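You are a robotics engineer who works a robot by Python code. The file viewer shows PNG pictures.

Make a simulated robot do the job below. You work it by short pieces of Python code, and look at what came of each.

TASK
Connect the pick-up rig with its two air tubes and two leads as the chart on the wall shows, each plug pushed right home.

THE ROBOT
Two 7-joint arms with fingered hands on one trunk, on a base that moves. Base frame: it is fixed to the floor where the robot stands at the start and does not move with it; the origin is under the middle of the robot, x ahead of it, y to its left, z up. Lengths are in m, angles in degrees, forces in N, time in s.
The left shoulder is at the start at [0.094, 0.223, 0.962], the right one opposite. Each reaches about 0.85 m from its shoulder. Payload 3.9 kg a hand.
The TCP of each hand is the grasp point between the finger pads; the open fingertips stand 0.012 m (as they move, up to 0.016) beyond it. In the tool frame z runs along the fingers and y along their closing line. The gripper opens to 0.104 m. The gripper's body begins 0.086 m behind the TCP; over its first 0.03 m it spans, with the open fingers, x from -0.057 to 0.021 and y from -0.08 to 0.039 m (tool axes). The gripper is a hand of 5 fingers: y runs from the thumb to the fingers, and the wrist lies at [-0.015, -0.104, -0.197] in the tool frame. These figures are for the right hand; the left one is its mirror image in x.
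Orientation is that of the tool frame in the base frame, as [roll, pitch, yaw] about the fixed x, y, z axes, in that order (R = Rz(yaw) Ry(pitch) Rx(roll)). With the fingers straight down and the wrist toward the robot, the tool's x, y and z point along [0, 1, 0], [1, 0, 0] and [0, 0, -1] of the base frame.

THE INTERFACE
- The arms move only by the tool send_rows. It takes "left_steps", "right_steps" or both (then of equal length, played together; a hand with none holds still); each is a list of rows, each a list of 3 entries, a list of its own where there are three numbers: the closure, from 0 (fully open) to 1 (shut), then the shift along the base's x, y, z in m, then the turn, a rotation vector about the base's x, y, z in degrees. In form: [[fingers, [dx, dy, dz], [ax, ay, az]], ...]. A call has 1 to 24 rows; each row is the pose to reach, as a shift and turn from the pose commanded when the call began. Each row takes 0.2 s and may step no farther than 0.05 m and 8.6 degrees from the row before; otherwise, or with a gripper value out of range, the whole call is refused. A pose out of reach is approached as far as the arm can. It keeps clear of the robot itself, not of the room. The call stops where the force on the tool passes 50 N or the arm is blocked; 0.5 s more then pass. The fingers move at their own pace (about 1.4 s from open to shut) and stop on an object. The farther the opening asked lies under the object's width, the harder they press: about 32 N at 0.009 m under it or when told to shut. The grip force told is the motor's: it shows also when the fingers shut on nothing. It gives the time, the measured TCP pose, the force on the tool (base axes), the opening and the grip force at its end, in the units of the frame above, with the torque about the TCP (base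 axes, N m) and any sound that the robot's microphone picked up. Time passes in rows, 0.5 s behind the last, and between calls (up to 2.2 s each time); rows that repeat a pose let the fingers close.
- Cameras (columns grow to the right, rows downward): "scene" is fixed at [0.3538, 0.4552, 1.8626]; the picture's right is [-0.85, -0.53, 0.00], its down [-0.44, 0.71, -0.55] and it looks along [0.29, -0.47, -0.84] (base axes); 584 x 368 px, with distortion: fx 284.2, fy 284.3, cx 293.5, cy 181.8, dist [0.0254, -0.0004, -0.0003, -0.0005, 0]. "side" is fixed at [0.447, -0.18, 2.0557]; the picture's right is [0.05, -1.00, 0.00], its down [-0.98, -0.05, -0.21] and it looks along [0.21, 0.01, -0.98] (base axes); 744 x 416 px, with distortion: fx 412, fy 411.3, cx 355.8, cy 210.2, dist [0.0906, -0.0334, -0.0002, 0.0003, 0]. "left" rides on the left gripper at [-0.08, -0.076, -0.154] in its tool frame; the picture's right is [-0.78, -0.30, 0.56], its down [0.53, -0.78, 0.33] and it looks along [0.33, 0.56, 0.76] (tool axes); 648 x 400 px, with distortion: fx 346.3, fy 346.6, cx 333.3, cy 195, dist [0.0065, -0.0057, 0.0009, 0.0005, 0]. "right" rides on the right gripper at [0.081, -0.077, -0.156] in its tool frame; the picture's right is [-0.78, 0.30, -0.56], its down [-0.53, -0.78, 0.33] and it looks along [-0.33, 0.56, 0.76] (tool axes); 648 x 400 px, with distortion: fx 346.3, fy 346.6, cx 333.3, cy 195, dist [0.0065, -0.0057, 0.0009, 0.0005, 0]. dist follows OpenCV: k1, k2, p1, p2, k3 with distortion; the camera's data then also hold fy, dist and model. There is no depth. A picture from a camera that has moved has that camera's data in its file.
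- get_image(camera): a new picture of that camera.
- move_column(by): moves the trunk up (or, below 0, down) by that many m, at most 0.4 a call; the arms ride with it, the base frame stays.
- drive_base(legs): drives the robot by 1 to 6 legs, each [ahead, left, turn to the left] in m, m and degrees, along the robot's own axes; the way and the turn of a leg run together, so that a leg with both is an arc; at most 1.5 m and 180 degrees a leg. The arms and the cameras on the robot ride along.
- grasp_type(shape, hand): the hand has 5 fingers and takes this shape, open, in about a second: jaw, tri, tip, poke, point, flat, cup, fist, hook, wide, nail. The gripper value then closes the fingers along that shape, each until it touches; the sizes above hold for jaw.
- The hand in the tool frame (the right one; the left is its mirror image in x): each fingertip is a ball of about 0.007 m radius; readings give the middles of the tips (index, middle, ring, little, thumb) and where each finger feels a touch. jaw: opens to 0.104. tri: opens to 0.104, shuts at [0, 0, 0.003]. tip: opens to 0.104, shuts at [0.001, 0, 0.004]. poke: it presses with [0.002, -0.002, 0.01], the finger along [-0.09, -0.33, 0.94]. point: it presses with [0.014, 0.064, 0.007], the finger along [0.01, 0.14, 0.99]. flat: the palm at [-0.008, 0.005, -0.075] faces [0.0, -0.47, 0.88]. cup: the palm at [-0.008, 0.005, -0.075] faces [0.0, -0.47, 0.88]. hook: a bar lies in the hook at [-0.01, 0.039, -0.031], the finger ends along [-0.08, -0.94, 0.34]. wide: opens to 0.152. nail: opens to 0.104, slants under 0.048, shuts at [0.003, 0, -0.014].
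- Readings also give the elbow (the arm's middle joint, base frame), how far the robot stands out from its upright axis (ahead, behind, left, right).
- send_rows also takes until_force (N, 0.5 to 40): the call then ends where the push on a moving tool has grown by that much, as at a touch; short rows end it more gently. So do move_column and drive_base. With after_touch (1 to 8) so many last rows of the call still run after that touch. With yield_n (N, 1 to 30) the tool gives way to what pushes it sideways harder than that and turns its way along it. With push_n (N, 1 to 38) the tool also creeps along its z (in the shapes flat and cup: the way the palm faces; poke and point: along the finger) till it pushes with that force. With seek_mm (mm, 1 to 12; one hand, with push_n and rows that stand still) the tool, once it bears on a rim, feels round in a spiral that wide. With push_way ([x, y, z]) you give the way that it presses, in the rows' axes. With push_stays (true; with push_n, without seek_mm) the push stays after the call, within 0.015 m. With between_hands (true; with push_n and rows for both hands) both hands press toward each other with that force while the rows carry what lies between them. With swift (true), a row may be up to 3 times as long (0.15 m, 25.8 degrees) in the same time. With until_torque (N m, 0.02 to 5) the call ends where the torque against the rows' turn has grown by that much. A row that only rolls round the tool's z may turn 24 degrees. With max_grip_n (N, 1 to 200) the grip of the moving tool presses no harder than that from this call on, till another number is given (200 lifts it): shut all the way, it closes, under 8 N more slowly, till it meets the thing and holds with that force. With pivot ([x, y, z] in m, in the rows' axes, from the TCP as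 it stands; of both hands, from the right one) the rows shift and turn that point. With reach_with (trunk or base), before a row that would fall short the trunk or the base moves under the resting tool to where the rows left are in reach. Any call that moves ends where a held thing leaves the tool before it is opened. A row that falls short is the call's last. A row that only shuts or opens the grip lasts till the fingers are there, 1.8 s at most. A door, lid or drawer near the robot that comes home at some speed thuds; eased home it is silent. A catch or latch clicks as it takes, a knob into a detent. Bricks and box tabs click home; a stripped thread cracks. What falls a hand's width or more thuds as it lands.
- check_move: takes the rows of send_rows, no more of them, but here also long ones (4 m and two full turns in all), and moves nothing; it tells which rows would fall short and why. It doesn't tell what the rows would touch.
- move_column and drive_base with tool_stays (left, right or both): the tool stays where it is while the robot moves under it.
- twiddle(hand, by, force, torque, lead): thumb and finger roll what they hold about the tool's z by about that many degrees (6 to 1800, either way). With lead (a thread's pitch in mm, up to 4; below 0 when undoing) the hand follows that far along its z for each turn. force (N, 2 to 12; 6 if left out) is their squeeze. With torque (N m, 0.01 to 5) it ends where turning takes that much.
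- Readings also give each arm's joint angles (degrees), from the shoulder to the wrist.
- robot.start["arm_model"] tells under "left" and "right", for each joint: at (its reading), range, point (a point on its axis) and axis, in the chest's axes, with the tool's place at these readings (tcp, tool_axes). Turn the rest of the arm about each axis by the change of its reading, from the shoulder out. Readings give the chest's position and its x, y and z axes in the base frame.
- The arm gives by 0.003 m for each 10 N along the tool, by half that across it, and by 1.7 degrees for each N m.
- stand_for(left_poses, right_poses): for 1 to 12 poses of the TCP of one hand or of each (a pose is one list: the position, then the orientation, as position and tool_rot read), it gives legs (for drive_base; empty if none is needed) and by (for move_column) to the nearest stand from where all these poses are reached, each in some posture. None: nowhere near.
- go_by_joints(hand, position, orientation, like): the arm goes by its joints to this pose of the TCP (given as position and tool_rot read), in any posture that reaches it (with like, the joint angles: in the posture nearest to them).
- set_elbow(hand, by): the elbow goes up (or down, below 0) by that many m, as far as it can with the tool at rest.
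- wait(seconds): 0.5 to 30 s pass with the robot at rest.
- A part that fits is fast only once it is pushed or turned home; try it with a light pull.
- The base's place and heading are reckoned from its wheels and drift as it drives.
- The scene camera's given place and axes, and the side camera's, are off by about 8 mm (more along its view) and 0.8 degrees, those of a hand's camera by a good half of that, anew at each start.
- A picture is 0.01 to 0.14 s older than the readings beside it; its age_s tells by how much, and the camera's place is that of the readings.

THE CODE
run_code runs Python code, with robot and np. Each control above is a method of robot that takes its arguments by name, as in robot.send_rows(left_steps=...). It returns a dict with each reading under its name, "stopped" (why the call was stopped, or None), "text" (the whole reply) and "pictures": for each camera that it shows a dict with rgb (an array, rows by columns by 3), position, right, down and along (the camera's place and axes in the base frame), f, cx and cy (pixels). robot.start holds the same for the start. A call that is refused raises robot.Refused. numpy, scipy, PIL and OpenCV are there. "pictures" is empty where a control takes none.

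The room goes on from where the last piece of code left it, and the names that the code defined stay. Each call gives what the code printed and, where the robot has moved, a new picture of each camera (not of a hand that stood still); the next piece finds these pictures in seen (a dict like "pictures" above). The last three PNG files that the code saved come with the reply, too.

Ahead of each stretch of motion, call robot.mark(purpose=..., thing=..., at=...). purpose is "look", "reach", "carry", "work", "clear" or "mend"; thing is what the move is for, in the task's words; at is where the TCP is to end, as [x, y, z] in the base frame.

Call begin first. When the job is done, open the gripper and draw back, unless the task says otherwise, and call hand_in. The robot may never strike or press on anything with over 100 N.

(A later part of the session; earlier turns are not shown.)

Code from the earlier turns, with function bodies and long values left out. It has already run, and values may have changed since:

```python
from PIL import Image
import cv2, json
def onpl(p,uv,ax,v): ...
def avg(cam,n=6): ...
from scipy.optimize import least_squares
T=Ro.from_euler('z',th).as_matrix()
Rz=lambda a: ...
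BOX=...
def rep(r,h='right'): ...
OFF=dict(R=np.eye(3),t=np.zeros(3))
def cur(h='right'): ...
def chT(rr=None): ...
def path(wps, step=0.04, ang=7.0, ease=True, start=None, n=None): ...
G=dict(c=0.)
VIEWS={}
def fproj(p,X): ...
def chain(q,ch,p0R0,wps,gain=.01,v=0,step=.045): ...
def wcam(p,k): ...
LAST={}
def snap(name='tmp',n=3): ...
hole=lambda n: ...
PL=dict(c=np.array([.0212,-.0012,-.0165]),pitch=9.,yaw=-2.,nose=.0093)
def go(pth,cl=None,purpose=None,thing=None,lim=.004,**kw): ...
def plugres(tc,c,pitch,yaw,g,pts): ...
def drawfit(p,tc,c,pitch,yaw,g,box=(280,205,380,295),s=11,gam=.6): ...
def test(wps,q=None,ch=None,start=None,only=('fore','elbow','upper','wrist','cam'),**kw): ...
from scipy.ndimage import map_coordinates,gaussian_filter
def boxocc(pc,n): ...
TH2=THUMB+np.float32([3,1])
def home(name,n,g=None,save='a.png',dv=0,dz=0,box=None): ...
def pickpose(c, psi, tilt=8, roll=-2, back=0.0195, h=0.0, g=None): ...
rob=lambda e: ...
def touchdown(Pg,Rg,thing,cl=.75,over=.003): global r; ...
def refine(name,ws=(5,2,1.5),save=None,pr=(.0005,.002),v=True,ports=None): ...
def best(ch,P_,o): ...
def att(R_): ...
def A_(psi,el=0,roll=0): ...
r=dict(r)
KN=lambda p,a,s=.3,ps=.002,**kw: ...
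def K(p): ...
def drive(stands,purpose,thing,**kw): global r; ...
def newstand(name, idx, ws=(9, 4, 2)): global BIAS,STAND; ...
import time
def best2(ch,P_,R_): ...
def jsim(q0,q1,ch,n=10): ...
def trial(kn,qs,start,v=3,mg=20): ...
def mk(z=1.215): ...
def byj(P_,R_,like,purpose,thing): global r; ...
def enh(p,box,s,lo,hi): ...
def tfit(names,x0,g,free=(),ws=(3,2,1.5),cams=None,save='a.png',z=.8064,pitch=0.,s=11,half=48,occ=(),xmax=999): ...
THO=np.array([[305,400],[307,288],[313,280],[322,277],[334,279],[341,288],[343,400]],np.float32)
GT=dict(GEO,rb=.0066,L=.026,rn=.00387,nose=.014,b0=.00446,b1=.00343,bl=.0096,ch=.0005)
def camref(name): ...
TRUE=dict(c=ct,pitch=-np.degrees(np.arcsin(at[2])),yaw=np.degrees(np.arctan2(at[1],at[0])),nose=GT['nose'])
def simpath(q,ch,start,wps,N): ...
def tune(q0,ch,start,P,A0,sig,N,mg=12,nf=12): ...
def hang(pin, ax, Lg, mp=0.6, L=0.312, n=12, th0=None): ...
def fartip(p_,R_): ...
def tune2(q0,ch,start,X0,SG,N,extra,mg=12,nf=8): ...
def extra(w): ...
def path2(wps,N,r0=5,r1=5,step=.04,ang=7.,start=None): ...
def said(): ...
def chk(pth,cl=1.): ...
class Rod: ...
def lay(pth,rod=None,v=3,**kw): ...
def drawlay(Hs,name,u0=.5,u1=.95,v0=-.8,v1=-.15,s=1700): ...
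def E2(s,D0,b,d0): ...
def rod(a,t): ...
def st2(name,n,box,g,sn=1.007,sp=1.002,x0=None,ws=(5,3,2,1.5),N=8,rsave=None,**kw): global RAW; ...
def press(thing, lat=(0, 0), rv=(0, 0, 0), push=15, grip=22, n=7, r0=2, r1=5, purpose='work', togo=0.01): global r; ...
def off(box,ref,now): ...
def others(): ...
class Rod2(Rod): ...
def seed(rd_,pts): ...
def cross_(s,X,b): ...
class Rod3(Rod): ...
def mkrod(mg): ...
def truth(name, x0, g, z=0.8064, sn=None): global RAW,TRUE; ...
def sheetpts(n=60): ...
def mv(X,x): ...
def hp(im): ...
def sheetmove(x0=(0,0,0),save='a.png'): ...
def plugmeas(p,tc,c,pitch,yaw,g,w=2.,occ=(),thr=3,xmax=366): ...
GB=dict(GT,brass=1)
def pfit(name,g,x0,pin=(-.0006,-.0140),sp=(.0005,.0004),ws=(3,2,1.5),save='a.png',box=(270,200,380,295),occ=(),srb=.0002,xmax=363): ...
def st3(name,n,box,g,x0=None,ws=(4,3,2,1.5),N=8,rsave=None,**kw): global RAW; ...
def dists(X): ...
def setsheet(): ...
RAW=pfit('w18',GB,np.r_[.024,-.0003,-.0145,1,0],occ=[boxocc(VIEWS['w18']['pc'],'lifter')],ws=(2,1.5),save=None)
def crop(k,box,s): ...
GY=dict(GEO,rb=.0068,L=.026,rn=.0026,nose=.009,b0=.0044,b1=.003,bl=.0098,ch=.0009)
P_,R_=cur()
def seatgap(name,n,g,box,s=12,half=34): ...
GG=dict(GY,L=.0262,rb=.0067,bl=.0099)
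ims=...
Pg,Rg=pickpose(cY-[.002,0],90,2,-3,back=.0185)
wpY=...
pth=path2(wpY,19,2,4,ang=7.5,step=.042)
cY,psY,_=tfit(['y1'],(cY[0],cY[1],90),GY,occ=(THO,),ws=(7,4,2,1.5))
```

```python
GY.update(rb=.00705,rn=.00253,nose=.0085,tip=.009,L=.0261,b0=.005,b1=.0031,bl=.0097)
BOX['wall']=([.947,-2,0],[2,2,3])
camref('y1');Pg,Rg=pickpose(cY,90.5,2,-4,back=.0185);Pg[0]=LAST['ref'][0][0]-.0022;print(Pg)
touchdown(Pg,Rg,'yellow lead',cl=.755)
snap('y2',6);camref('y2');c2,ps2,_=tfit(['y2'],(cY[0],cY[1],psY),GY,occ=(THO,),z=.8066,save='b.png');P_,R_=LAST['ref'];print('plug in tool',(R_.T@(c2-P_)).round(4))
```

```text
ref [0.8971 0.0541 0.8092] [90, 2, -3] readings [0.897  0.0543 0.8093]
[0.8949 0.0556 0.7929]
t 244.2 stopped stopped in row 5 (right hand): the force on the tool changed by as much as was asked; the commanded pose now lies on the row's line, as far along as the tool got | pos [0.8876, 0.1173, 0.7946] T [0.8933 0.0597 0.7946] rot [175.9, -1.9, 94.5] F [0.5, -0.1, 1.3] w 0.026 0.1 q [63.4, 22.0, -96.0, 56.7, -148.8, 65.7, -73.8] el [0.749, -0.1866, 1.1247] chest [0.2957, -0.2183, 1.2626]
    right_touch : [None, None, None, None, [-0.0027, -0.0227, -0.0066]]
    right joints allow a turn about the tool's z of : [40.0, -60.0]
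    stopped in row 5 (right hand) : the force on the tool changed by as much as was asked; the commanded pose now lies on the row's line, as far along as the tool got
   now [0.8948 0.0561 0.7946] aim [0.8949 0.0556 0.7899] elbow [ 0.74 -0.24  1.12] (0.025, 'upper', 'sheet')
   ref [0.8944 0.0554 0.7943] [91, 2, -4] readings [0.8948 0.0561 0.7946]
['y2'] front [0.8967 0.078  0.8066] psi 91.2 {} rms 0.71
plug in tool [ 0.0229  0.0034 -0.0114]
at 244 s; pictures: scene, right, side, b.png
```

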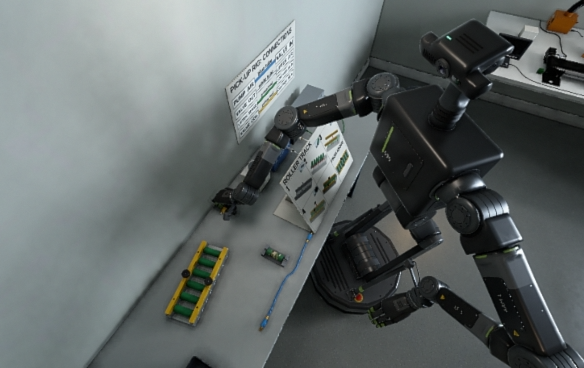

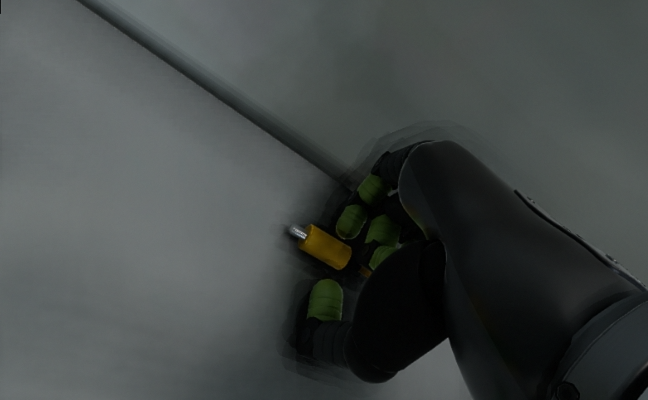

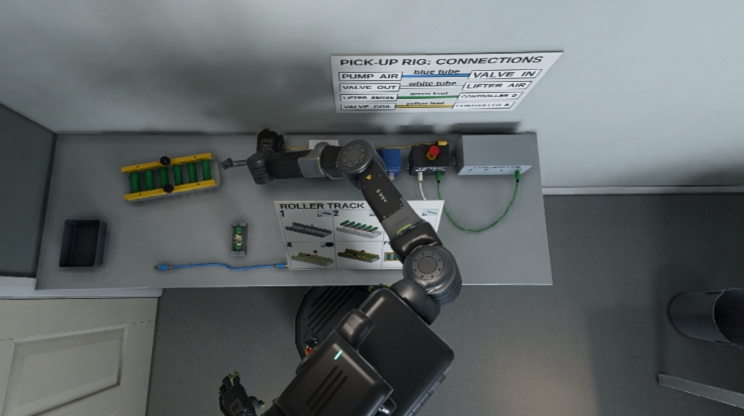

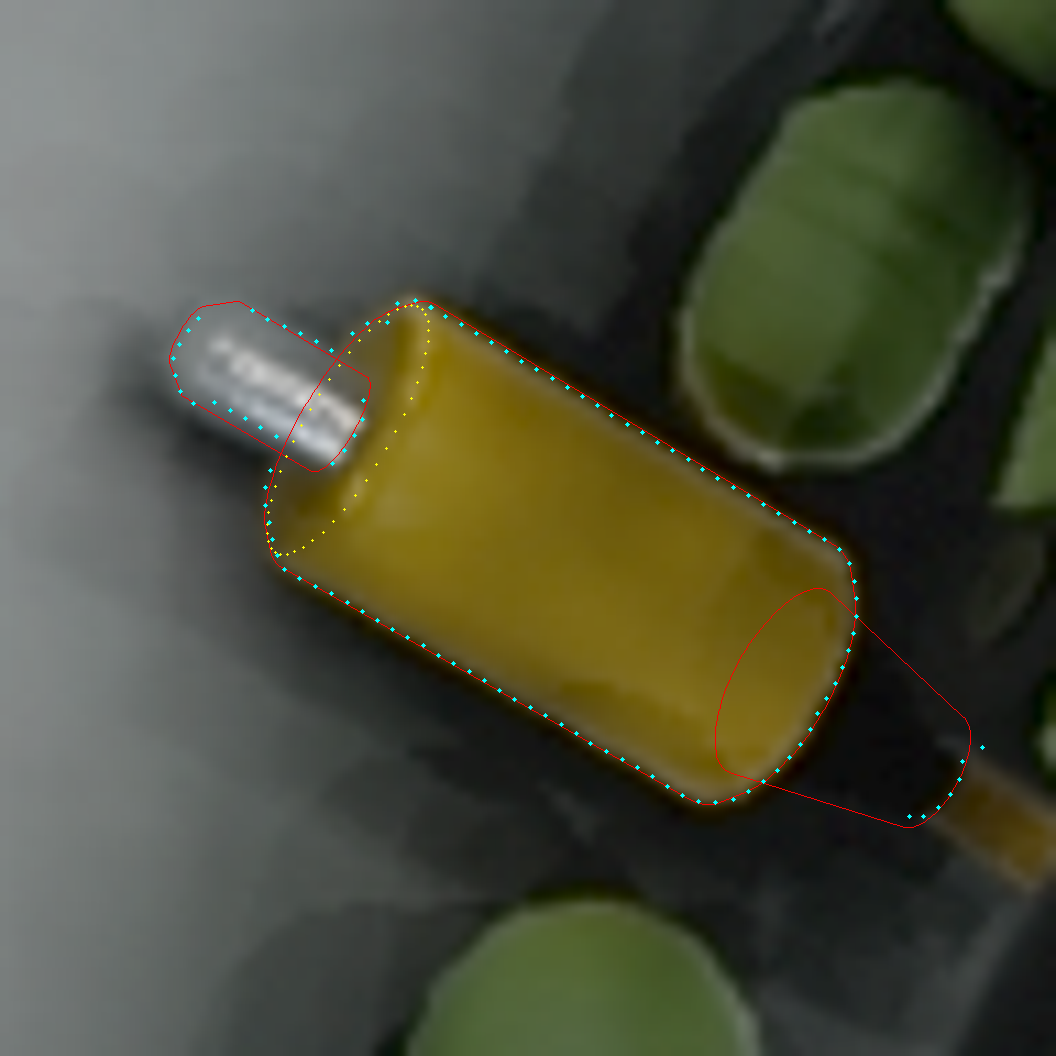

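```python
M=T@OFF['R'].T;f3_=lambda v:[float(k) for k in M@np.array(v,float)]
robot.mark(purpose='reach',thing='yellow lead',at=[float(k) for k in (np.array(r['right_position'])+M@[.0025,0,0]).round(4)])
r=robot.send_rows(right_steps=[[.84,f3_([.0008,0,0]),f3_([0,.7,0])],[1.,f3_([.0025,0,0]),f3_([0,1.5,0])]]+[[1.,f3_([.0025,0,0]),f3_([0,1.5,0])]]*3,push_n=2.5,push_way=[0,0,-1],max_grip_n=9);G['c']=1;rep(r);print(r['right_fingertips'])
def truth(name,x0,g,z=.8064):
    global RAW,TRUE
    snap(name,12);camref(name);c_,ps_,_=tfit([name],x0,g,occ=(TH2,),xmax=363,save=None,ws=(6,4,2,1.5),z=z)
    P_,R_=LAST['ref'];ct=R_.T@(c_-P_);at=R_.T@Rz(ps_)@[1,0,0];TRUE=dict(c=ct,pitch=-np.degrees(np.arcsin(at[2])),yaw=np.degrees(np.arctan2(at[1],at[0])),nose=g.get('tip',g['nose']));print('   table says',ct.round(4),round(TRUE['pitch'],1),round(TRUE['yaw'],1),'pinch',(ct+at*(.0033-ct[0])).round(4),'tip',(ct+at*TRUE['nose']).round(4))
    RAW=pfit(name,g,np.r_[ct,TRUE['pitch'],TRUE['yaw']],ws=(2,1.5));PL.update(TRUE)
truth('y3',(c2[0]-.001,c2[1],ps2),GY,z=.8066)
```

```text
t 245.7 stopped None | pos [0.8906, 0.1154, 0.7935] T [0.8962 0.0576 0.7935] rot [177.4, -2.2, 94.5] F [-0.8, 0.3, -0.4] w 0.0117 8.7 q [63.4, 22.2, -95.4, 55.7, -147.3, 64.5, -75.3] el [0.7514, -0.1841, 1.1252] chest [0.2956, -0.2183, 1.2626]
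    left_mean force : [-0.03, 0.01, -0.12]
    right_mean force : [0.09, 0.01, 0.39]
    right_touch : [[0.0028, 0.0061, -0.0131], None, None, None, [0.0028, -0.0082, -0.0138]]
    right joints allow a turn about the tool's z of : [30.0, -60.0]
[[0.0031, 0.0115, -0.0135], [-0.0096, -0.0037, -0.0467], [-0.0247, -0.0075, -0.0552], [-0.0357, -0.0073, -0.0618], [0.0036, -0.0146, -0.0146]]
   ref [0.8976 0.0538 0.7935] [91, 2, -3] readings [0.8977 0.054  0.7935]
['y3'] front [0.8964 0.0766 0.8066] psi 90.6 {} rms 0.78
   table says [ 0.0233 -0.0003 -0.0123] -2.2 -0.0 pinch [ 0.0033 -0.0003 -0.0131] tip [ 0.0323 -0.0003 -0.0119]
y3 c [ 0.0238 -0.0011 -0.0138] pitch -0.1(1.1) yaw -1.2 rb 0.00698 at pinch [ 0.0033 -0.0007 -0.0139] tip [ 0.0328 -0.0013 -0.0138] rms 0.26
at 246 s; pictures: scene, right, side, a.png
```

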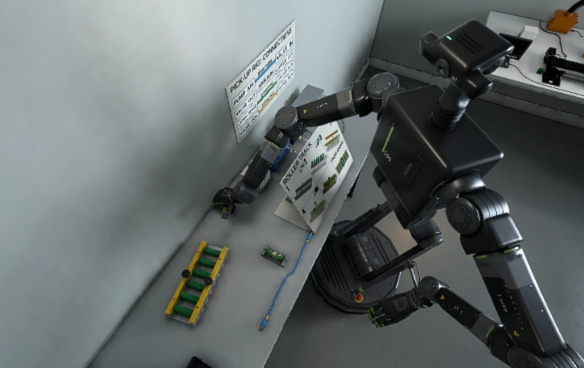

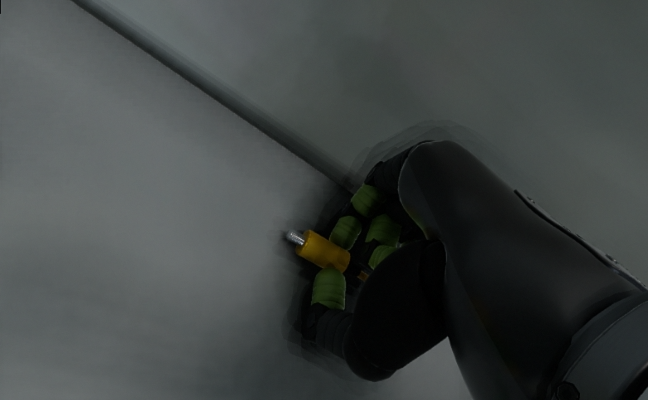

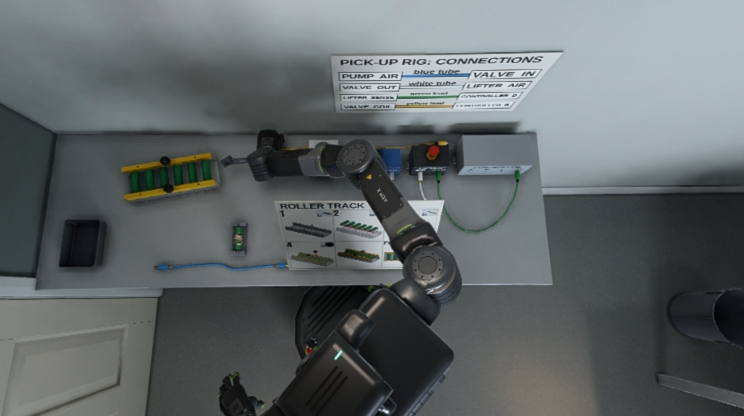

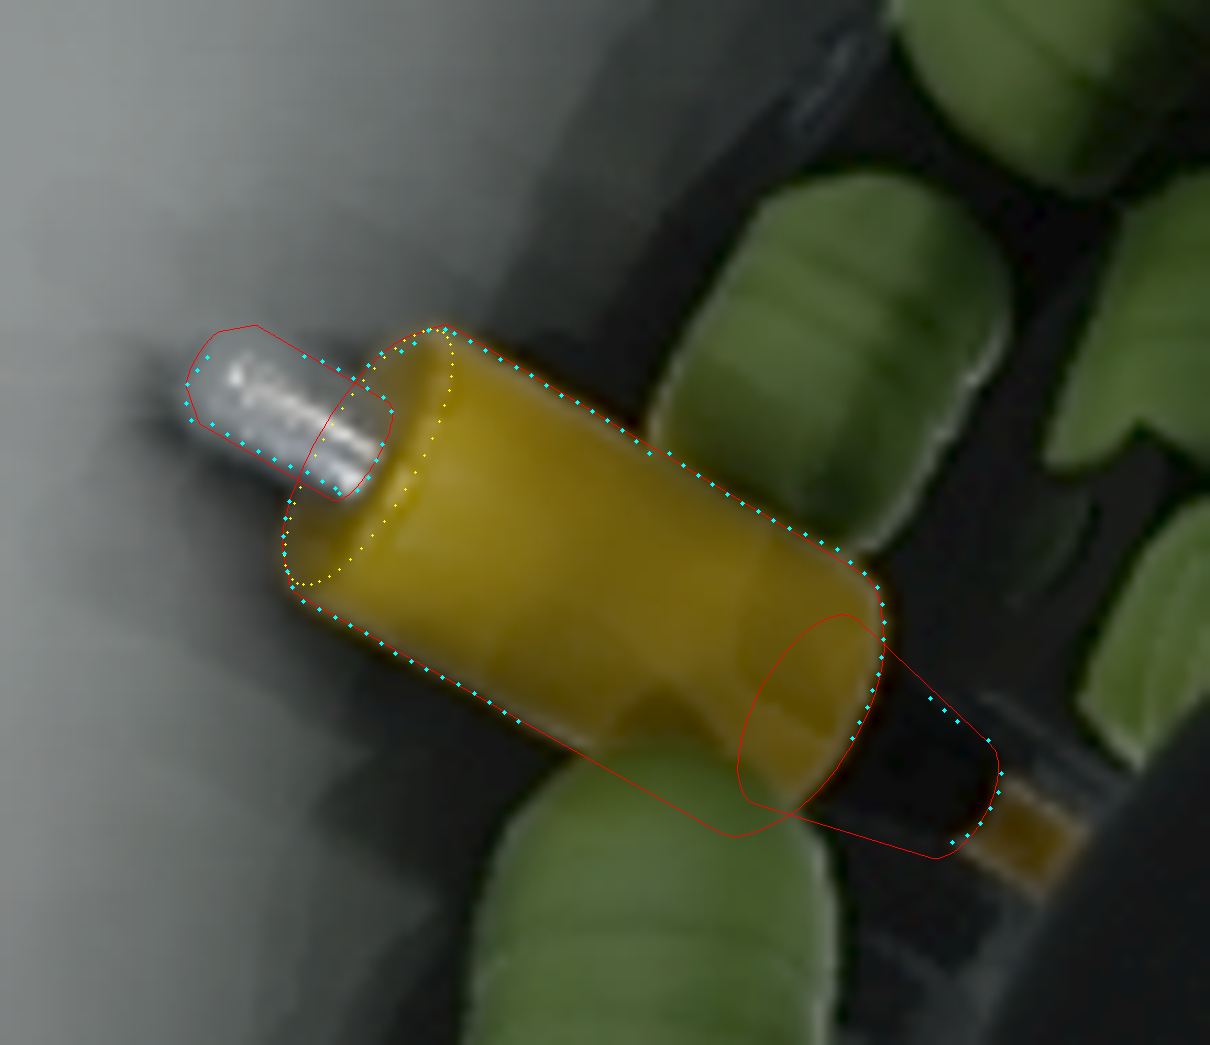

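```python
q0=np.array(r['right_joint angles']);ch=chT();st=cur()
X0=[(.892,.052,.86,90,4,-2),(.88,0,1.01,87,18,0),(.878,-.11,1.19,77,37,4),(.88,-.28,1.325,58,52,11),(.882,-.45,1.41,38,64,14),(.865,-.52,1.485,30,72,5),
    (.79,-.60,1.48,20,72,-5),(.745,-.655,1.40,15,65,0),(.755,-.575,1.315,14,52,15),(.775,-.49,1.22,8,25,28),(.785,-.42,1.10,4,6,22),(.787,-.34,.99,2,2,15),(.78,-.292,.91,0,2,10)]
SG=[(0,)*6]*4+[(0,0,0,15,10,15)]*6+[(0,0,0,0,6,8)]+[(0,)*6]*2
t0=time.time();WY=tune2(q0,ch,st,X0,SG,[1,3,4,4,4,2,2,3,3,3,3,3,2],lambda w:[],nf=6);print(time.time()-t0);print(chain(q0,ch,st,WY,v=3));test(WY)
```

```text
[0.892 0.052 0.86 ] [90.  4. -2.] [ 0.891 -0.077  0.554] 0.046
   [0.88 0.   1.01] [87. 18.  0.] [ 0.873 -0.116  0.688] 0.04
   [ 0.878 -0.11   1.19 ] [77. 37.  4.] [ 0.857 -0.202  0.849] 0.031
   [ 0.88  -0.28   1.325] [58. 52. 11.] [ 0.843 -0.345  0.971] 0.023
   [ 0.882 -0.45   1.41 ] [37. 60. 12.] [ 0.833 -0.491  1.05 ] 0.018
   [ 0.865 -0.52   1.485] [35. 72.  9.] [ 0.829 -0.547  1.118] 0.011
   [ 0.79 -0.6   1.48] [32. 73.  6.] [ 0.752 -0.625  1.113] 0.011
   [ 0.745 -0.655  1.4  ] [28. 65. 16.] [ 0.697 -0.685  1.037] 0.016
   [ 0.755 -0.575  1.315] [32. 48. 25.] [ 0.692 -0.623  0.963] 0.025
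   [ 0.775 -0.49   1.22 ] [17. 26. 36.] [ 0.677 -0.531  0.887] 0.036
   [ 0.785 -0.42   1.1  ] [ 4.  4. 28.] [ 0.657 -0.437  0.792] 0.046
   [ 0.787 -0.34   0.99 ] [ 2.  2. 15.] [ 0.656 -0.349  0.686] 0.047
   [ 0.78  -0.292  0.91 ] [ 0.  2. 10.] [ 0.649 -0.295  0.606] 0.047
25.871586561203003
   0 [0.9  0.05 0.82] [  65.   25.  -95.   61. -146.   67.  -75.] [ 0.75 -0.25  1.13] (0.038, 'upper', 'sheet')
   3 [0.88 0.03 0.94] [  74.   40.  -90.   88. -142.   77.  -70.] [ 0.79 -0.31  1.19] (0.077, 'wrist', 'sheet')
   6 [ 0.88 -0.02  1.05] [  80.   56.  -83.  109. -137.   81.  -66.] [ 0.79 -0.4   1.23] (0.095, 'elbow', 'wall')
   9 [ 0.88 -0.09  1.16] [  86.   72.  -73.  121. -127.   82.  -64.] [ 0.77 -0.49  1.26] (0.115, 'elbow', 'wall')
   12 [ 0.88 -0.18  1.25] [  92.   88.  -64.  128. -116.   83.  -64.] [ 0.73 -0.57  1.27] (0.119, 'cam', 'wall')
   15 [ 0.88 -0.28  1.33] [  97.  104.  -54.  127. -104.   83.  -68.] [ 0.66 -0.63  1.27] (0.125, 'cam', 'wall')
   18 [ 0.88 -0.4   1.38] [ 100.  114.  -45.  122. -102.   89.  -72.] [ 0.61 -0.66  1.26] (0.144, 'cam', 'wall')
   21 [ 0.87 -0.49  1.46] [  98.  116.  -30.  112. -105.   93.  -77.] [ 0.6  -0.67  1.26] (0.177, 'cam', 'wall')
   24 [ 0.81 -0.58  1.48] [ 102.  127.  -24.  111. -101.   94.  -83.] [ 0.53 -0.69  1.24] (0.199, 'upper', 'sheet')
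   27 [ 0.75 -0.65  1.4 ] [ 113.  138.  -28.  106.  -90.  101. -101.] [ 0.48 -0.68  1.19] (0.2, 'upper', 'sheet')
   30 [ 0.76 -0.57  1.31] [115. 140. -43. 116. -83. 106. -98.] [ 0.48 -0.68  1.18] (0.196, 'upper', 'sheet')
   33 [ 0.77 -0.5   1.23] [106. 137. -57. 127. -83. 105. -74.] [ 0.49 -0.69  1.21] (0.148, 'cam', 'wall')
   36 [ 0.78 -0.44  1.13] [ 92. 126. -71. 132. -88. 103. -45.] [ 0.55 -0.68  1.26] (0.085, 'cam', 'wall')
   39 [ 0.79 -0.37  1.03] [ 78. 104. -82. 133. -98. 101. -17.] [ 0.67 -0.63  1.28] (0.061, 'cam', 'wall')
   42 [ 0.78 -0.3   0.93] [  67.   78.  -90.  122. -107.  100.    3.] [ 0.75 -0.53  1.23] (0.062, 'cam', 'wall')
   43 [ 0.78 -0.29  0.91] [  66.   75.  -91.  120. -108.   99.    5.] [ 0.76 -0.51  1.22] (0.059, 'wrist', 'sheet')
(array([  65.7469,   74.9982,  -91.1214,  119.9764, -107.9217,   99.2638,    5.0504]), (0.038, 'upper', 'sheet'), 7, np.float64(0.0))
   rows 47 q [  64.   75.  -90.  120. -108.  100.    5.] el [ 0.76 -0.51  1.22] (0.037, 'upper', 'sheet') (0.01, 'hand', 'wall') miss 0.000
at 246 s; pictures: none, as the robot has not moved
```

```python
pth=path2(WY[:5]+[(np.array([.872,-.51,1.47]),A_(35,70,10))],24,2,4,step=.045,ang=9);chk(pth)
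go(pth,[1.]*len(pth),'carry','yellow lead',max_grip_n=14);said()
snap('y4',1);RAW=pfit('y4',GY,np.r_[RAW['c'],RAW['pitch'],RAW['yaw']],ws=(5,3,2,1.5))
pS=avg('scene',1);pC=avg('side',1)
Image.fromarray(pC['rgb']).crop((380,0,620,220)).resize((1200,1100),Image.BICUBIC).save('b.png')
Image.fromarray(pS['rgb']).crop((230,0,400,190)).resize((1020,1140),Image.BICUBIC).save('c.png')
```

```text
max step 0.045 turn 5.1
   check: every row is in reach
right fingertips at the last pose, as now bent (base frame): [[0.903, -0.466, 1.476], [0.867, -0.482, 1.477], [0.855, -0.489, 1.465], [0.848, -0.495, 1.457], [0.882, -0.449, 1.478]]
t 251.0 stopped None | pos [0.9031, -0.4509, 1.469] T [ 0.8721 -0.5083  1.469 ] rot [-169.3, -70.0, 38.0] F [0.0, -0.3, 0.0] w 0.0086 13.6 q [106.0, 113.1, -32.2, 111.3, -108.0, 96.2, -79.5] el [0.6539, -0.6168, 1.2446] chest [0.2949, -0.2223, 1.2609]
    right_touch : [[0.002, 0.0067, -0.013], None, None, None, [0.003, -0.0073, -0.0156]]
    right joints allow a turn about the tool's z of : [280.0, -70.0]
   now [ 0.8726 -0.5119  1.469 ] aim [ 0.872 -0.51   1.47 ] elbow [ 0.61 -0.67  1.24] (0.178, 'upper', 'sheet')
    []
y4 c [ 0.0245 -0.0008 -0.0139] pitch -0.3(1.0) yaw -2.2 rb 0.00667 at pinch [ 0.0033 -0.     -0.014 ] tip [ 0.0335 -0.0012 -0.0139] rms 0.32
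at 253 s; pictures: scene, right, side, a.png, b.png, c.png
```

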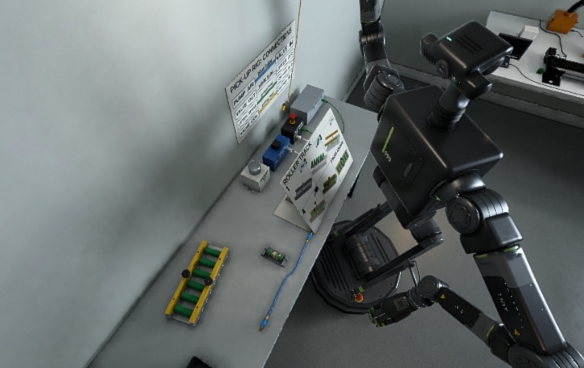

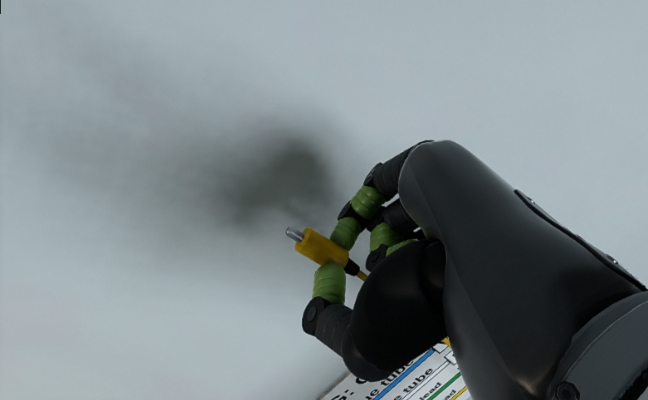

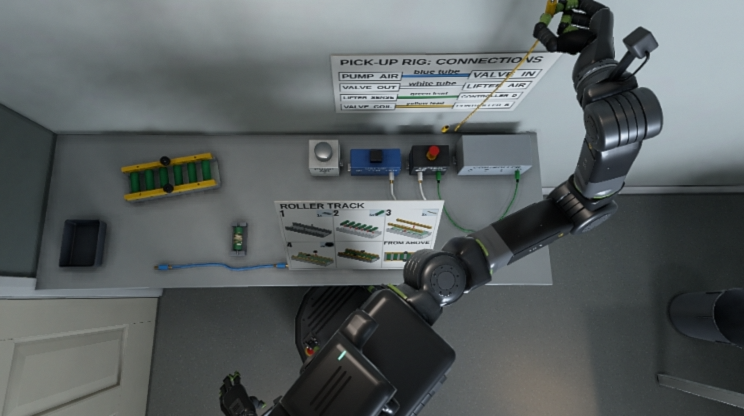

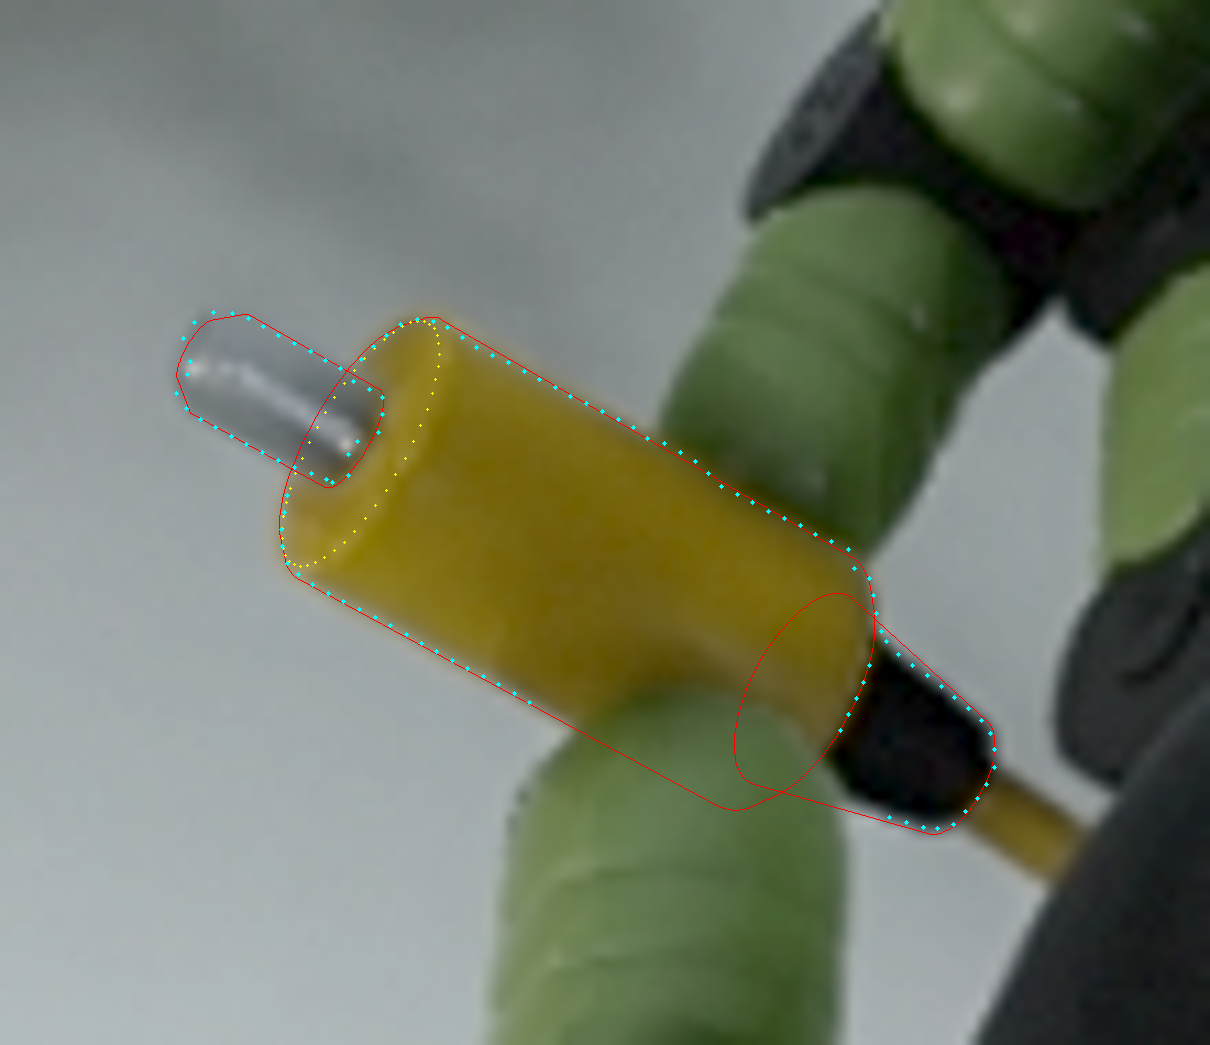

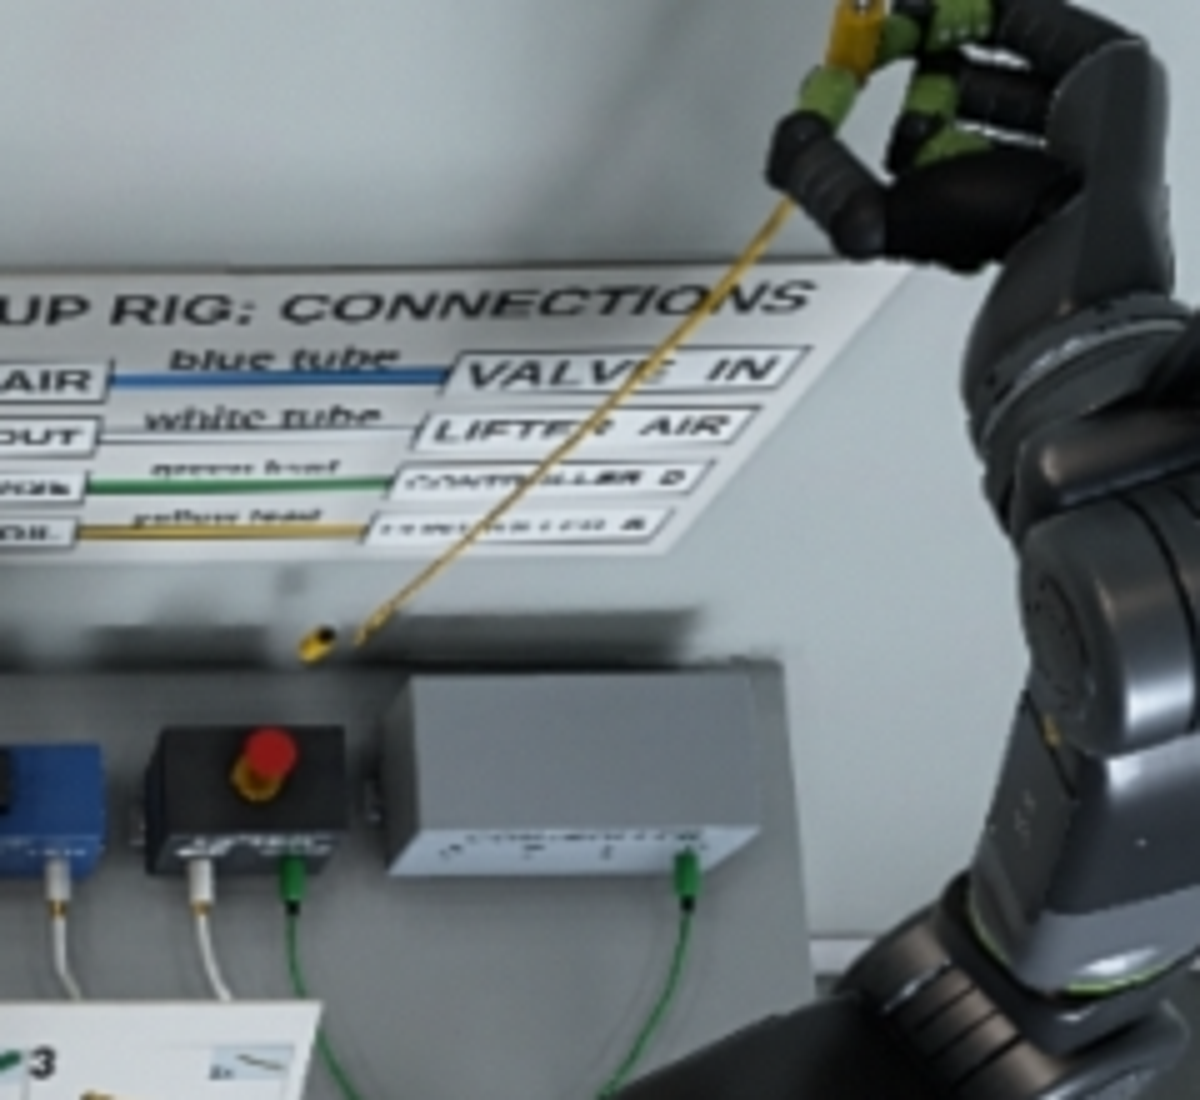

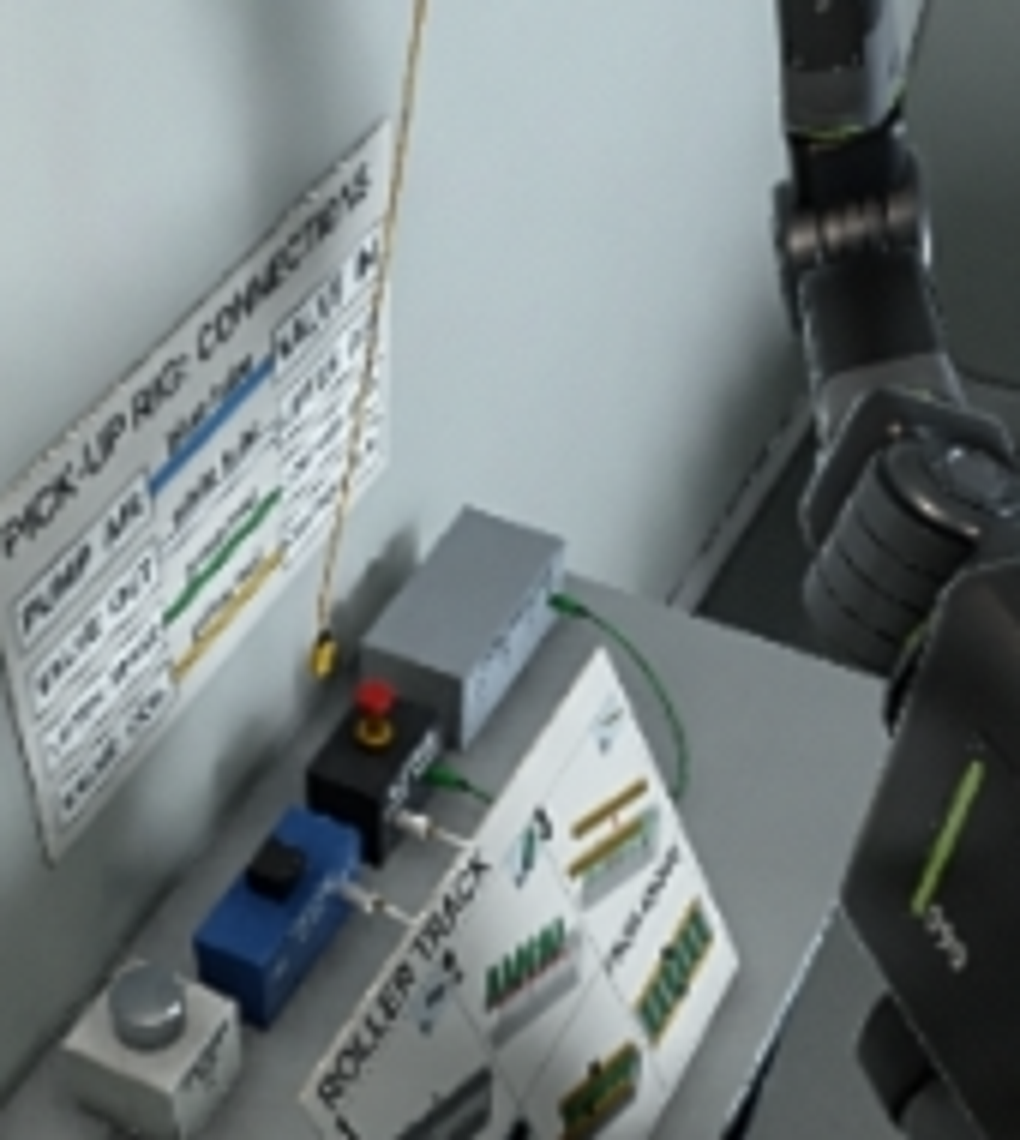

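```python
def yblob(p,box):
    im=p['rgb'][box[1]:box[3],box[0]:box[2]].astype(float);y=gaussian_filter(np.minimum(im[...,0],im[...,1]*1.3)-im[...,2],1.3);j=np.unravel_index(y.argmax(),y.shape);return (j[1]+box[0],j[0]+box[1]),round(y.max())
for i in range(4):
    pC=avg('side',1);uv,s_=yblob(pC,(436,115,490,146));print(uv,s_,onpl(wcam(pC,'S'),uv,2,.925))
def mklead():return Rod3(Lg=.07,L=.53,n=20,mp=.6,nose=.009,rt=.002,mu=.7)
wpL=[((.80,-.575,1.475),A_(32,72,6)),((.725,-.62,1.405),A_(28,66,14)),((.735,-.54,1.335),A_(30,52,24)),((.765,-.47,1.23),A_(17,27,36)),((.785,-.41,1.10),A_(4,4,28)),((.787,-.34,.99),A_(2,2,15)),((.78,-.292,.91),A_(0,2,10)),((.768,-.282,.8265),A_(0,2,6))]
t0=time.time();rd,H=lay(path(wpL[1:],step=.02,ang=10,ease=False,start=wpL[0]),rod=mklead(),v=4);print(time.time()-t0);drawlay([H],'a.png')
print(chain(np.array(r['right_joint angles']),chT(),cur(),wpL,v=3))
```

```text
(np.int64(477), np.int64(131)) 53 [ 0.8987 -0.5748  0.925 ]
(np.int64(458), np.int64(134)) 49 [ 0.8905 -0.5198  0.925 ]
(np.int64(448), np.int64(145)) 114 [ 0.8573 -0.4893  0.925 ]
(np.int64(444), np.int64(138)) 104 [ 0.8789 -0.4789  0.925 ]
   0 [ 0.78  -0.592  1.463] [31, 71, 8] far [ 0.76  -0.605  0.9  ] -50 -90 M tool [ 0.     0.005 -0.001]
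   4 [ 0.727 -0.62   1.414] [28, 67, 13] far [ 0.709 -0.632  0.853] 22 -90 M tool [ 0.     0.006 -0.001]
   8 [ 0.729 -0.578  1.364] [29, 58, 20] far [ 0.705 -0.616  0.81 ] -86 -73 M tool [ 0.     0.006 -0.002]
   12 [ 0.742 -0.519  1.308] [25, 45, 29] far [ 0.705 -0.611  0.805] -93 -19 M tool [ 0.     0.008 -0.004]
   16 [ 0.762 -0.478  1.244] [18, 30, 35] far [ 0.705 -0.611  0.806] -94 2 M tool [ 0.     0.01  -0.006]
   20 [ 0.776 -0.444  1.175] [12, 17, 33] far [ 0.705 -0.611  0.806] -95 3 M tool [ 0.     0.011 -0.005]
   24 [ 0.785 -0.412  1.104] [4, 5, 28] far [ 0.705 -0.611  0.806] -95 2 M tool [ 0.     0.012 -0.003]
   28 [ 0.787 -0.371  1.037] [3, 3, 21] far [ 0.705 -0.611  0.806] -96 2 M tool [ 0.     0.011 -0.   ]
   32 [ 0.786 -0.327  0.971] [2, 2, 14] far [ 0.704 -0.611  0.806] -96 2 M tool [-0.     0.008  0.003]
   36 [ 0.779 -0.291  0.904] [0, 2, 10] far [ 0.704 -0.612  0.806] -97 2 M tool [-0.     0.004  0.005]
   40 [ 0.768 -0.282  0.826] [0, 2, 6] far [ 0.704 -0.612  0.806] -97 2 M tool [-0.    -0.004  0.003]
28.9462411403656
   0 [ 0.85 -0.53  1.47] [ 106.  115.  -30.  112. -107.   98.  -80.] [ 0.6  -0.67  1.24] (0.181, 'upper', 'sheet')
   3 [ 0.75 -0.6   1.45] [110. 128. -20. 113. -97. 106. -88.] [ 0.53 -0.69  1.21] (0.192, 'upper', 'sheet')
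   6 [ 0.73 -0.57  1.36] [118. 134. -31. 120. -85. 112. -89.] [ 0.51 -0.68  1.17] (0.186, 'upper', 'sheet')
   9 [ 0.75 -0.5   1.27] [113. 134. -47. 129. -82. 112. -72.] [ 0.51 -0.69  1.19] (0.191, 'upper', 'sheet')
   12 [ 0.78 -0.45  1.18] [100. 128. -65. 133. -86. 108. -51.] [ 0.54 -0.69  1.23] (0.115, 'cam', 'wall')
   15 [ 0.79 -0.39  1.07] [ 86. 111. -80. 133. -93. 103. -26.] [ 0.63 -0.66  1.27] (0.064, 'cam', 'wall')
   18 [ 0.79 -0.32  0.96] [  73.   85.  -90.  126. -104.  101.   -2.] [ 0.74 -0.56  1.25] (0.059, 'cam', 'wall')
   21 [ 0.77 -0.28  0.85] [  62.   66.  -97.  112. -112.   95.    9.] [ 0.77 -0.47  1.19] (0.036, 'wrist', 'sheet')
   22 [ 0.77 -0.28  0.83] [  60.   64.  -98.  109. -113.   94.    9.] [ 0.77 -0.46  1.18] (0.038, 'wrist', 'sheet')
(array([  60.1184,   63.8399,  -97.8184,  109.4408, -112.8931,   93.9284,    9.4826]), (0.036, 'wrist', 'sheet'), 2, np.float64(0.0))
at 258 s; pictures: a.png
```

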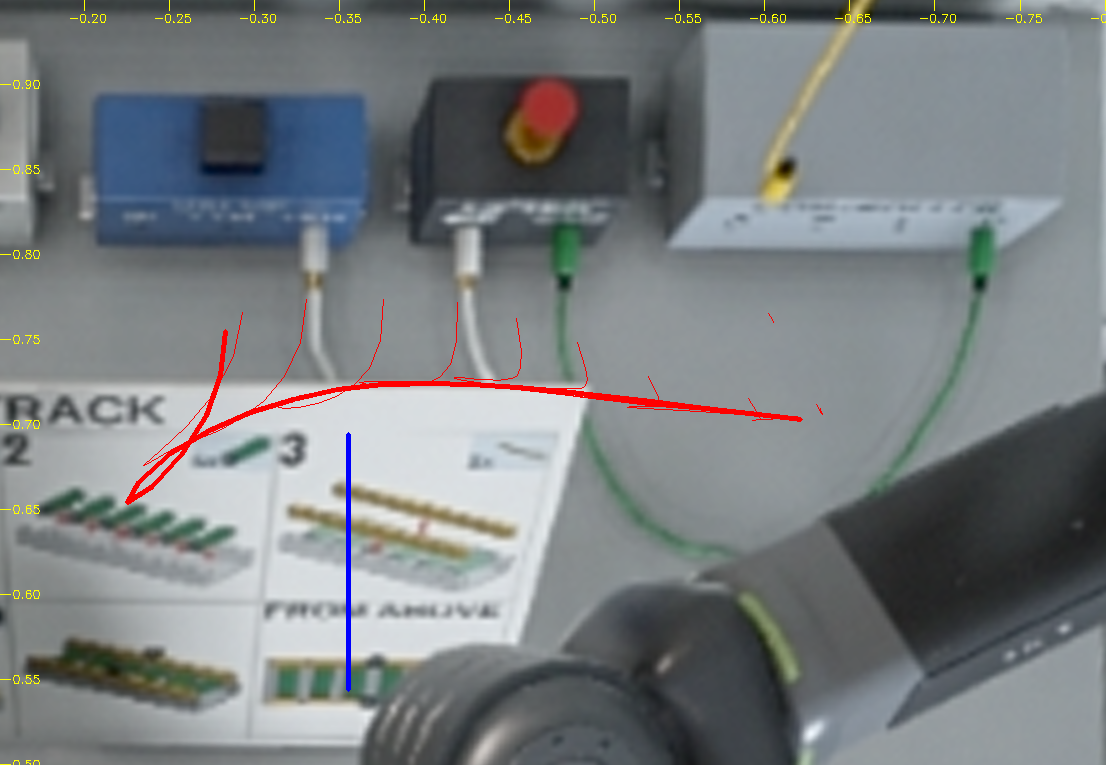

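```python
q0=np.array(r['right_joint angles']);ch=chT();st=cur()
X0=[(.79,-.61,1.475,32,72,6),(.728,-.665,1.405,28,66,14),(.728,-.60,1.372,30,60,20),(.737,-.49,1.342,30,55,30),(.758,-.46,1.22,17,27,36),(.778,-.47,1.09,4,6,24),(.787,-.41,.99,2,2,15),(.782,-.32,.92,0,2,10),(.770,-.284,.87,0,2,7)]
SG=[(0,0,0,15,10,15)]*5+[(0,0,0,0,6,8)]+[(0,)*6]*3
WL=tune2(q0,ch,st,X0,SG,[3,3,2,3,3,3,3,3,2],lambda w:[],nf=6);print(chain(q0,ch,st,WL,v=3));test(WL)
rd,H=lay(path(WL[1:]+[((.768,-.282,.8265),A_(0,2,6))],step=.02,ang=10,ease=False,start=WL[0]),rod=mklead(),v=4);drawlay([H],'a.png')
```

```text
[ 0.79  -0.61   1.475] [35. 77.  7.] [ 0.76  -0.633  1.105] 0.009
   [ 0.728 -0.665  1.405] [28. 72. 16.] [ 0.69  -0.69   1.038] 0.012
   [ 0.728 -0.6    1.372] [35. 67. 19.] [ 0.687 -0.635  1.008] 0.015
   [ 0.737 -0.49   1.342] [34. 57. 29.] [ 0.687 -0.534  0.983] 0.02
   [ 0.758 -0.46   1.22 ] [17. 27. 41.] [ 0.662 -0.501  0.885] 0.035
   [ 0.778 -0.47   1.09 ] [ 4.  4. 27.] [ 0.649 -0.487  0.783] 0.046
   [ 0.787 -0.41   0.99 ] [ 2.  2. 15.] [ 0.656 -0.419  0.686] 0.047
   [ 0.782 -0.32   0.92 ] [ 0.  2. 10.] [ 0.651 -0.323  0.616] 0.047
   [ 0.77  -0.284  0.87 ] [0. 2. 7.] [ 0.639 -0.286  0.566] 0.047
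   0 [ 0.86 -0.53  1.47] [ 107.  116.  -31.  111. -106.   96.  -81.] [ 0.6  -0.67  1.24] (0.18, 'upper', 'sheet')
   3 [ 0.78 -0.62  1.47] [112. 127. -24. 108. -98.  97. -91.] [ 0.54 -0.69  1.2 ] (0.186, 'upper', 'sheet')
   6 [ 0.73 -0.65  1.39] [ 121.  137.  -28.  107.  -88.  104. -103.] [ 0.49 -0.68  1.15] (0.186, 'upper', 'sheet')
   9 [ 0.73 -0.52  1.35] [122. 135. -37. 124. -78. 105. -87.] [ 0.51 -0.68  1.16] (0.181, 'upper', 'sheet')
   12 [ 0.75 -0.47  1.3 ] [114. 135. -45. 129. -75. 105. -74.] [ 0.5  -0.69  1.18] (0.191, 'upper', 'sheet')
   15 [ 0.76 -0.46  1.21] [105. 136. -60. 132. -79. 104. -65.] [ 0.5  -0.69  1.21] (0.147, 'cam', 'wall')
   18 [ 0.77 -0.47  1.12] [ 92. 131. -73. 132. -89. 102. -51.] [ 0.52 -0.69  1.26] (0.092, 'cam', 'wall')
   21 [ 0.79 -0.44  1.02] [  80.  115.  -88.  132. -102.   97.  -29.] [ 0.61 -0.67  1.28] (0.062, 'cam', 'wall')
   24 [ 0.78 -0.35  0.94] [  72.   88.  -95.  126. -107.   98.   -3.] [ 0.73 -0.57  1.25] (0.06, 'cam', 'wall')
   27 [ 0.77 -0.28  0.87] [  66.   68.  -98.  115. -109.   97.    9.] [ 0.77 -0.48  1.2 ] (0.035, 'wrist', 'sheet')
(array([  65.8693,   68.0998,  -97.7817,  115.1885, -109.4718,   97.3228,    9.0624]), (0.035, 'wrist', 'sheet'), 9, np.float64(0.0))
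   rows 29 q [  65.   68.  -97.  115. -110.   98.    9.] el [ 0.77 -0.48  1.2 ] (0.035, 'wrist', 'sheet') (0.022, 'hand', 'valve') miss 0.000
   0 [ 0.772 -0.633  1.46 ] [33, 76, 9] far [ 0.756 -0.646  0.896] 46 -90 M tool [ 0.     0.004 -0.001]
   4 [ 0.729 -0.665  1.41 ] [29, 73, 15] far [ 0.713 -0.677  0.847] 26 -90 M tool [ 0.     0.005 -0.001]
   8 [ 0.728 -0.603  1.373] [35, 67, 19] far [ 0.71  -0.631  0.812] -90 -89 M tool [ 0.     0.006 -0.002]
   12 [ 0.733 -0.517  1.354] [34, 60, 26] far [ 0.71  -0.626  0.809] -91 -57 M tool [ 0.     0.006 -0.003]
   16 [ 0.743 -0.475  1.313] [26, 48, 35] far [ 0.71  -0.623  0.806] -92 -25 M tool [ 0.     0.007 -0.005]
   20 [ 0.757 -0.46   1.227] [18, 29, 41] far [ 0.71  -0.622  0.806] -92 3 M tool [ 0.     0.009 -0.007]
   24 [ 0.77  -0.466  1.147] [10, 14, 34] far [ 0.71  -0.623  0.806] -92 2 M tool [ 0.     0.011 -0.005]
   28 [ 0.78  -0.467  1.072] [4, 3, 25] far [ 0.71  -0.623  0.806] -93 2 M tool [ 0.     0.011 -0.001]
   32 [ 0.787 -0.422  1.003] [2, 2, 17] far [ 0.71  -0.623  0.806] -93 2 M tool [-0.     0.009  0.002]
   36 [ 0.785 -0.361  0.952] [1, 2, 12] far [ 0.71  -0.623  0.806] -94 2 M tool [-0.     0.006  0.004]
   40 [ 0.777 -0.301  0.9  ] [0, 2, 9] far [ 0.71  -0.624  0.806] -94 2 M tool [-0.     0.004  0.005]
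   44 [ 0.768 -0.282  0.826] [0, 2, 6] far [ 0.71  -0.624  0.806] -94 2 M tool [-0.     0.001  0.01 ]
at 260 s; pictures: a.png
```

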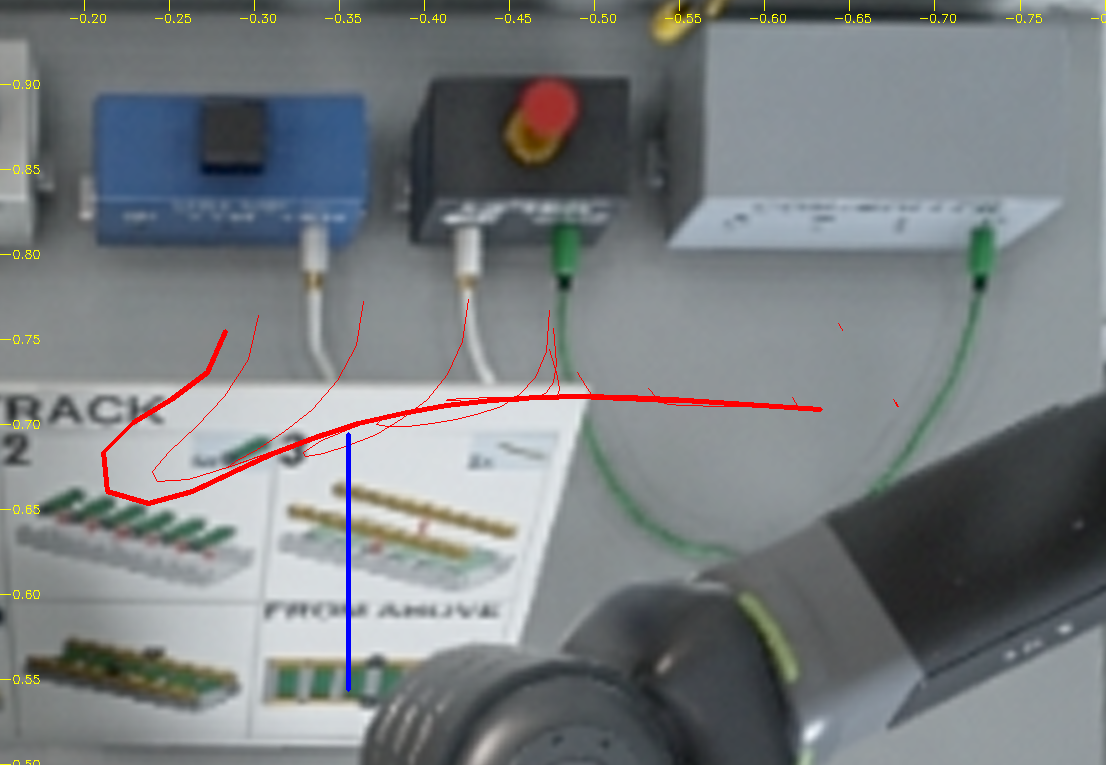

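```python
wp=WL[:4]+[(np.array([.75,-.462,1.28]),A_(23,42,38))]
pth=path2(wp,20,4,3,ang=10);chk(pth);go(pth,[1.]*len(pth),'carry','yellow lead');said()
pC=avg('side',1);Image.fromarray(pC['rgb']).crop((380,60,600,290)).resize((1100,1150),Image.BICUBIC).save('b.png')
```

```text
max step 0.037 turn 6.3
   check: every row is in reach
right fingertips at the last pose, as now bent (base frame): [[0.783, -0.422, 1.286], [0.757, -0.456, 1.31], [0.744, -0.465, 1.304], [0.734, -0.472, 1.299], [0.766, -0.412, 1.297]]
t 267.5 stopped None | pos [0.7749, -0.4079, 1.2806] T [ 0.7469 -0.4571  1.2806] rot [-142.0, -42.2, 26.8] F [-0.7, 0.1, -0.7] w 0.0085 14.7 q [114.3, 134.9, -48.3, 131.4, -76.0, 104.9, -71.6] el [0.5522, -0.6462, 1.1859] chest [0.2944, -0.2232, 1.2617]
    right_touch : [[0.0031, 0.0056, -0.0131], None, None, None, [0.0044, -0.0061, -0.0152]]
    right joints allow a turn about the tool's z of : [210.0, -90.0]
   now [ 0.7475 -0.4605  1.2806] aim [ 0.75  -0.462  1.28 ] elbow [ 0.5  -0.69  1.18] (0.191, 'upper', 'sheet')
    []
at 268 s; pictures: scene, right, side, b.png
```

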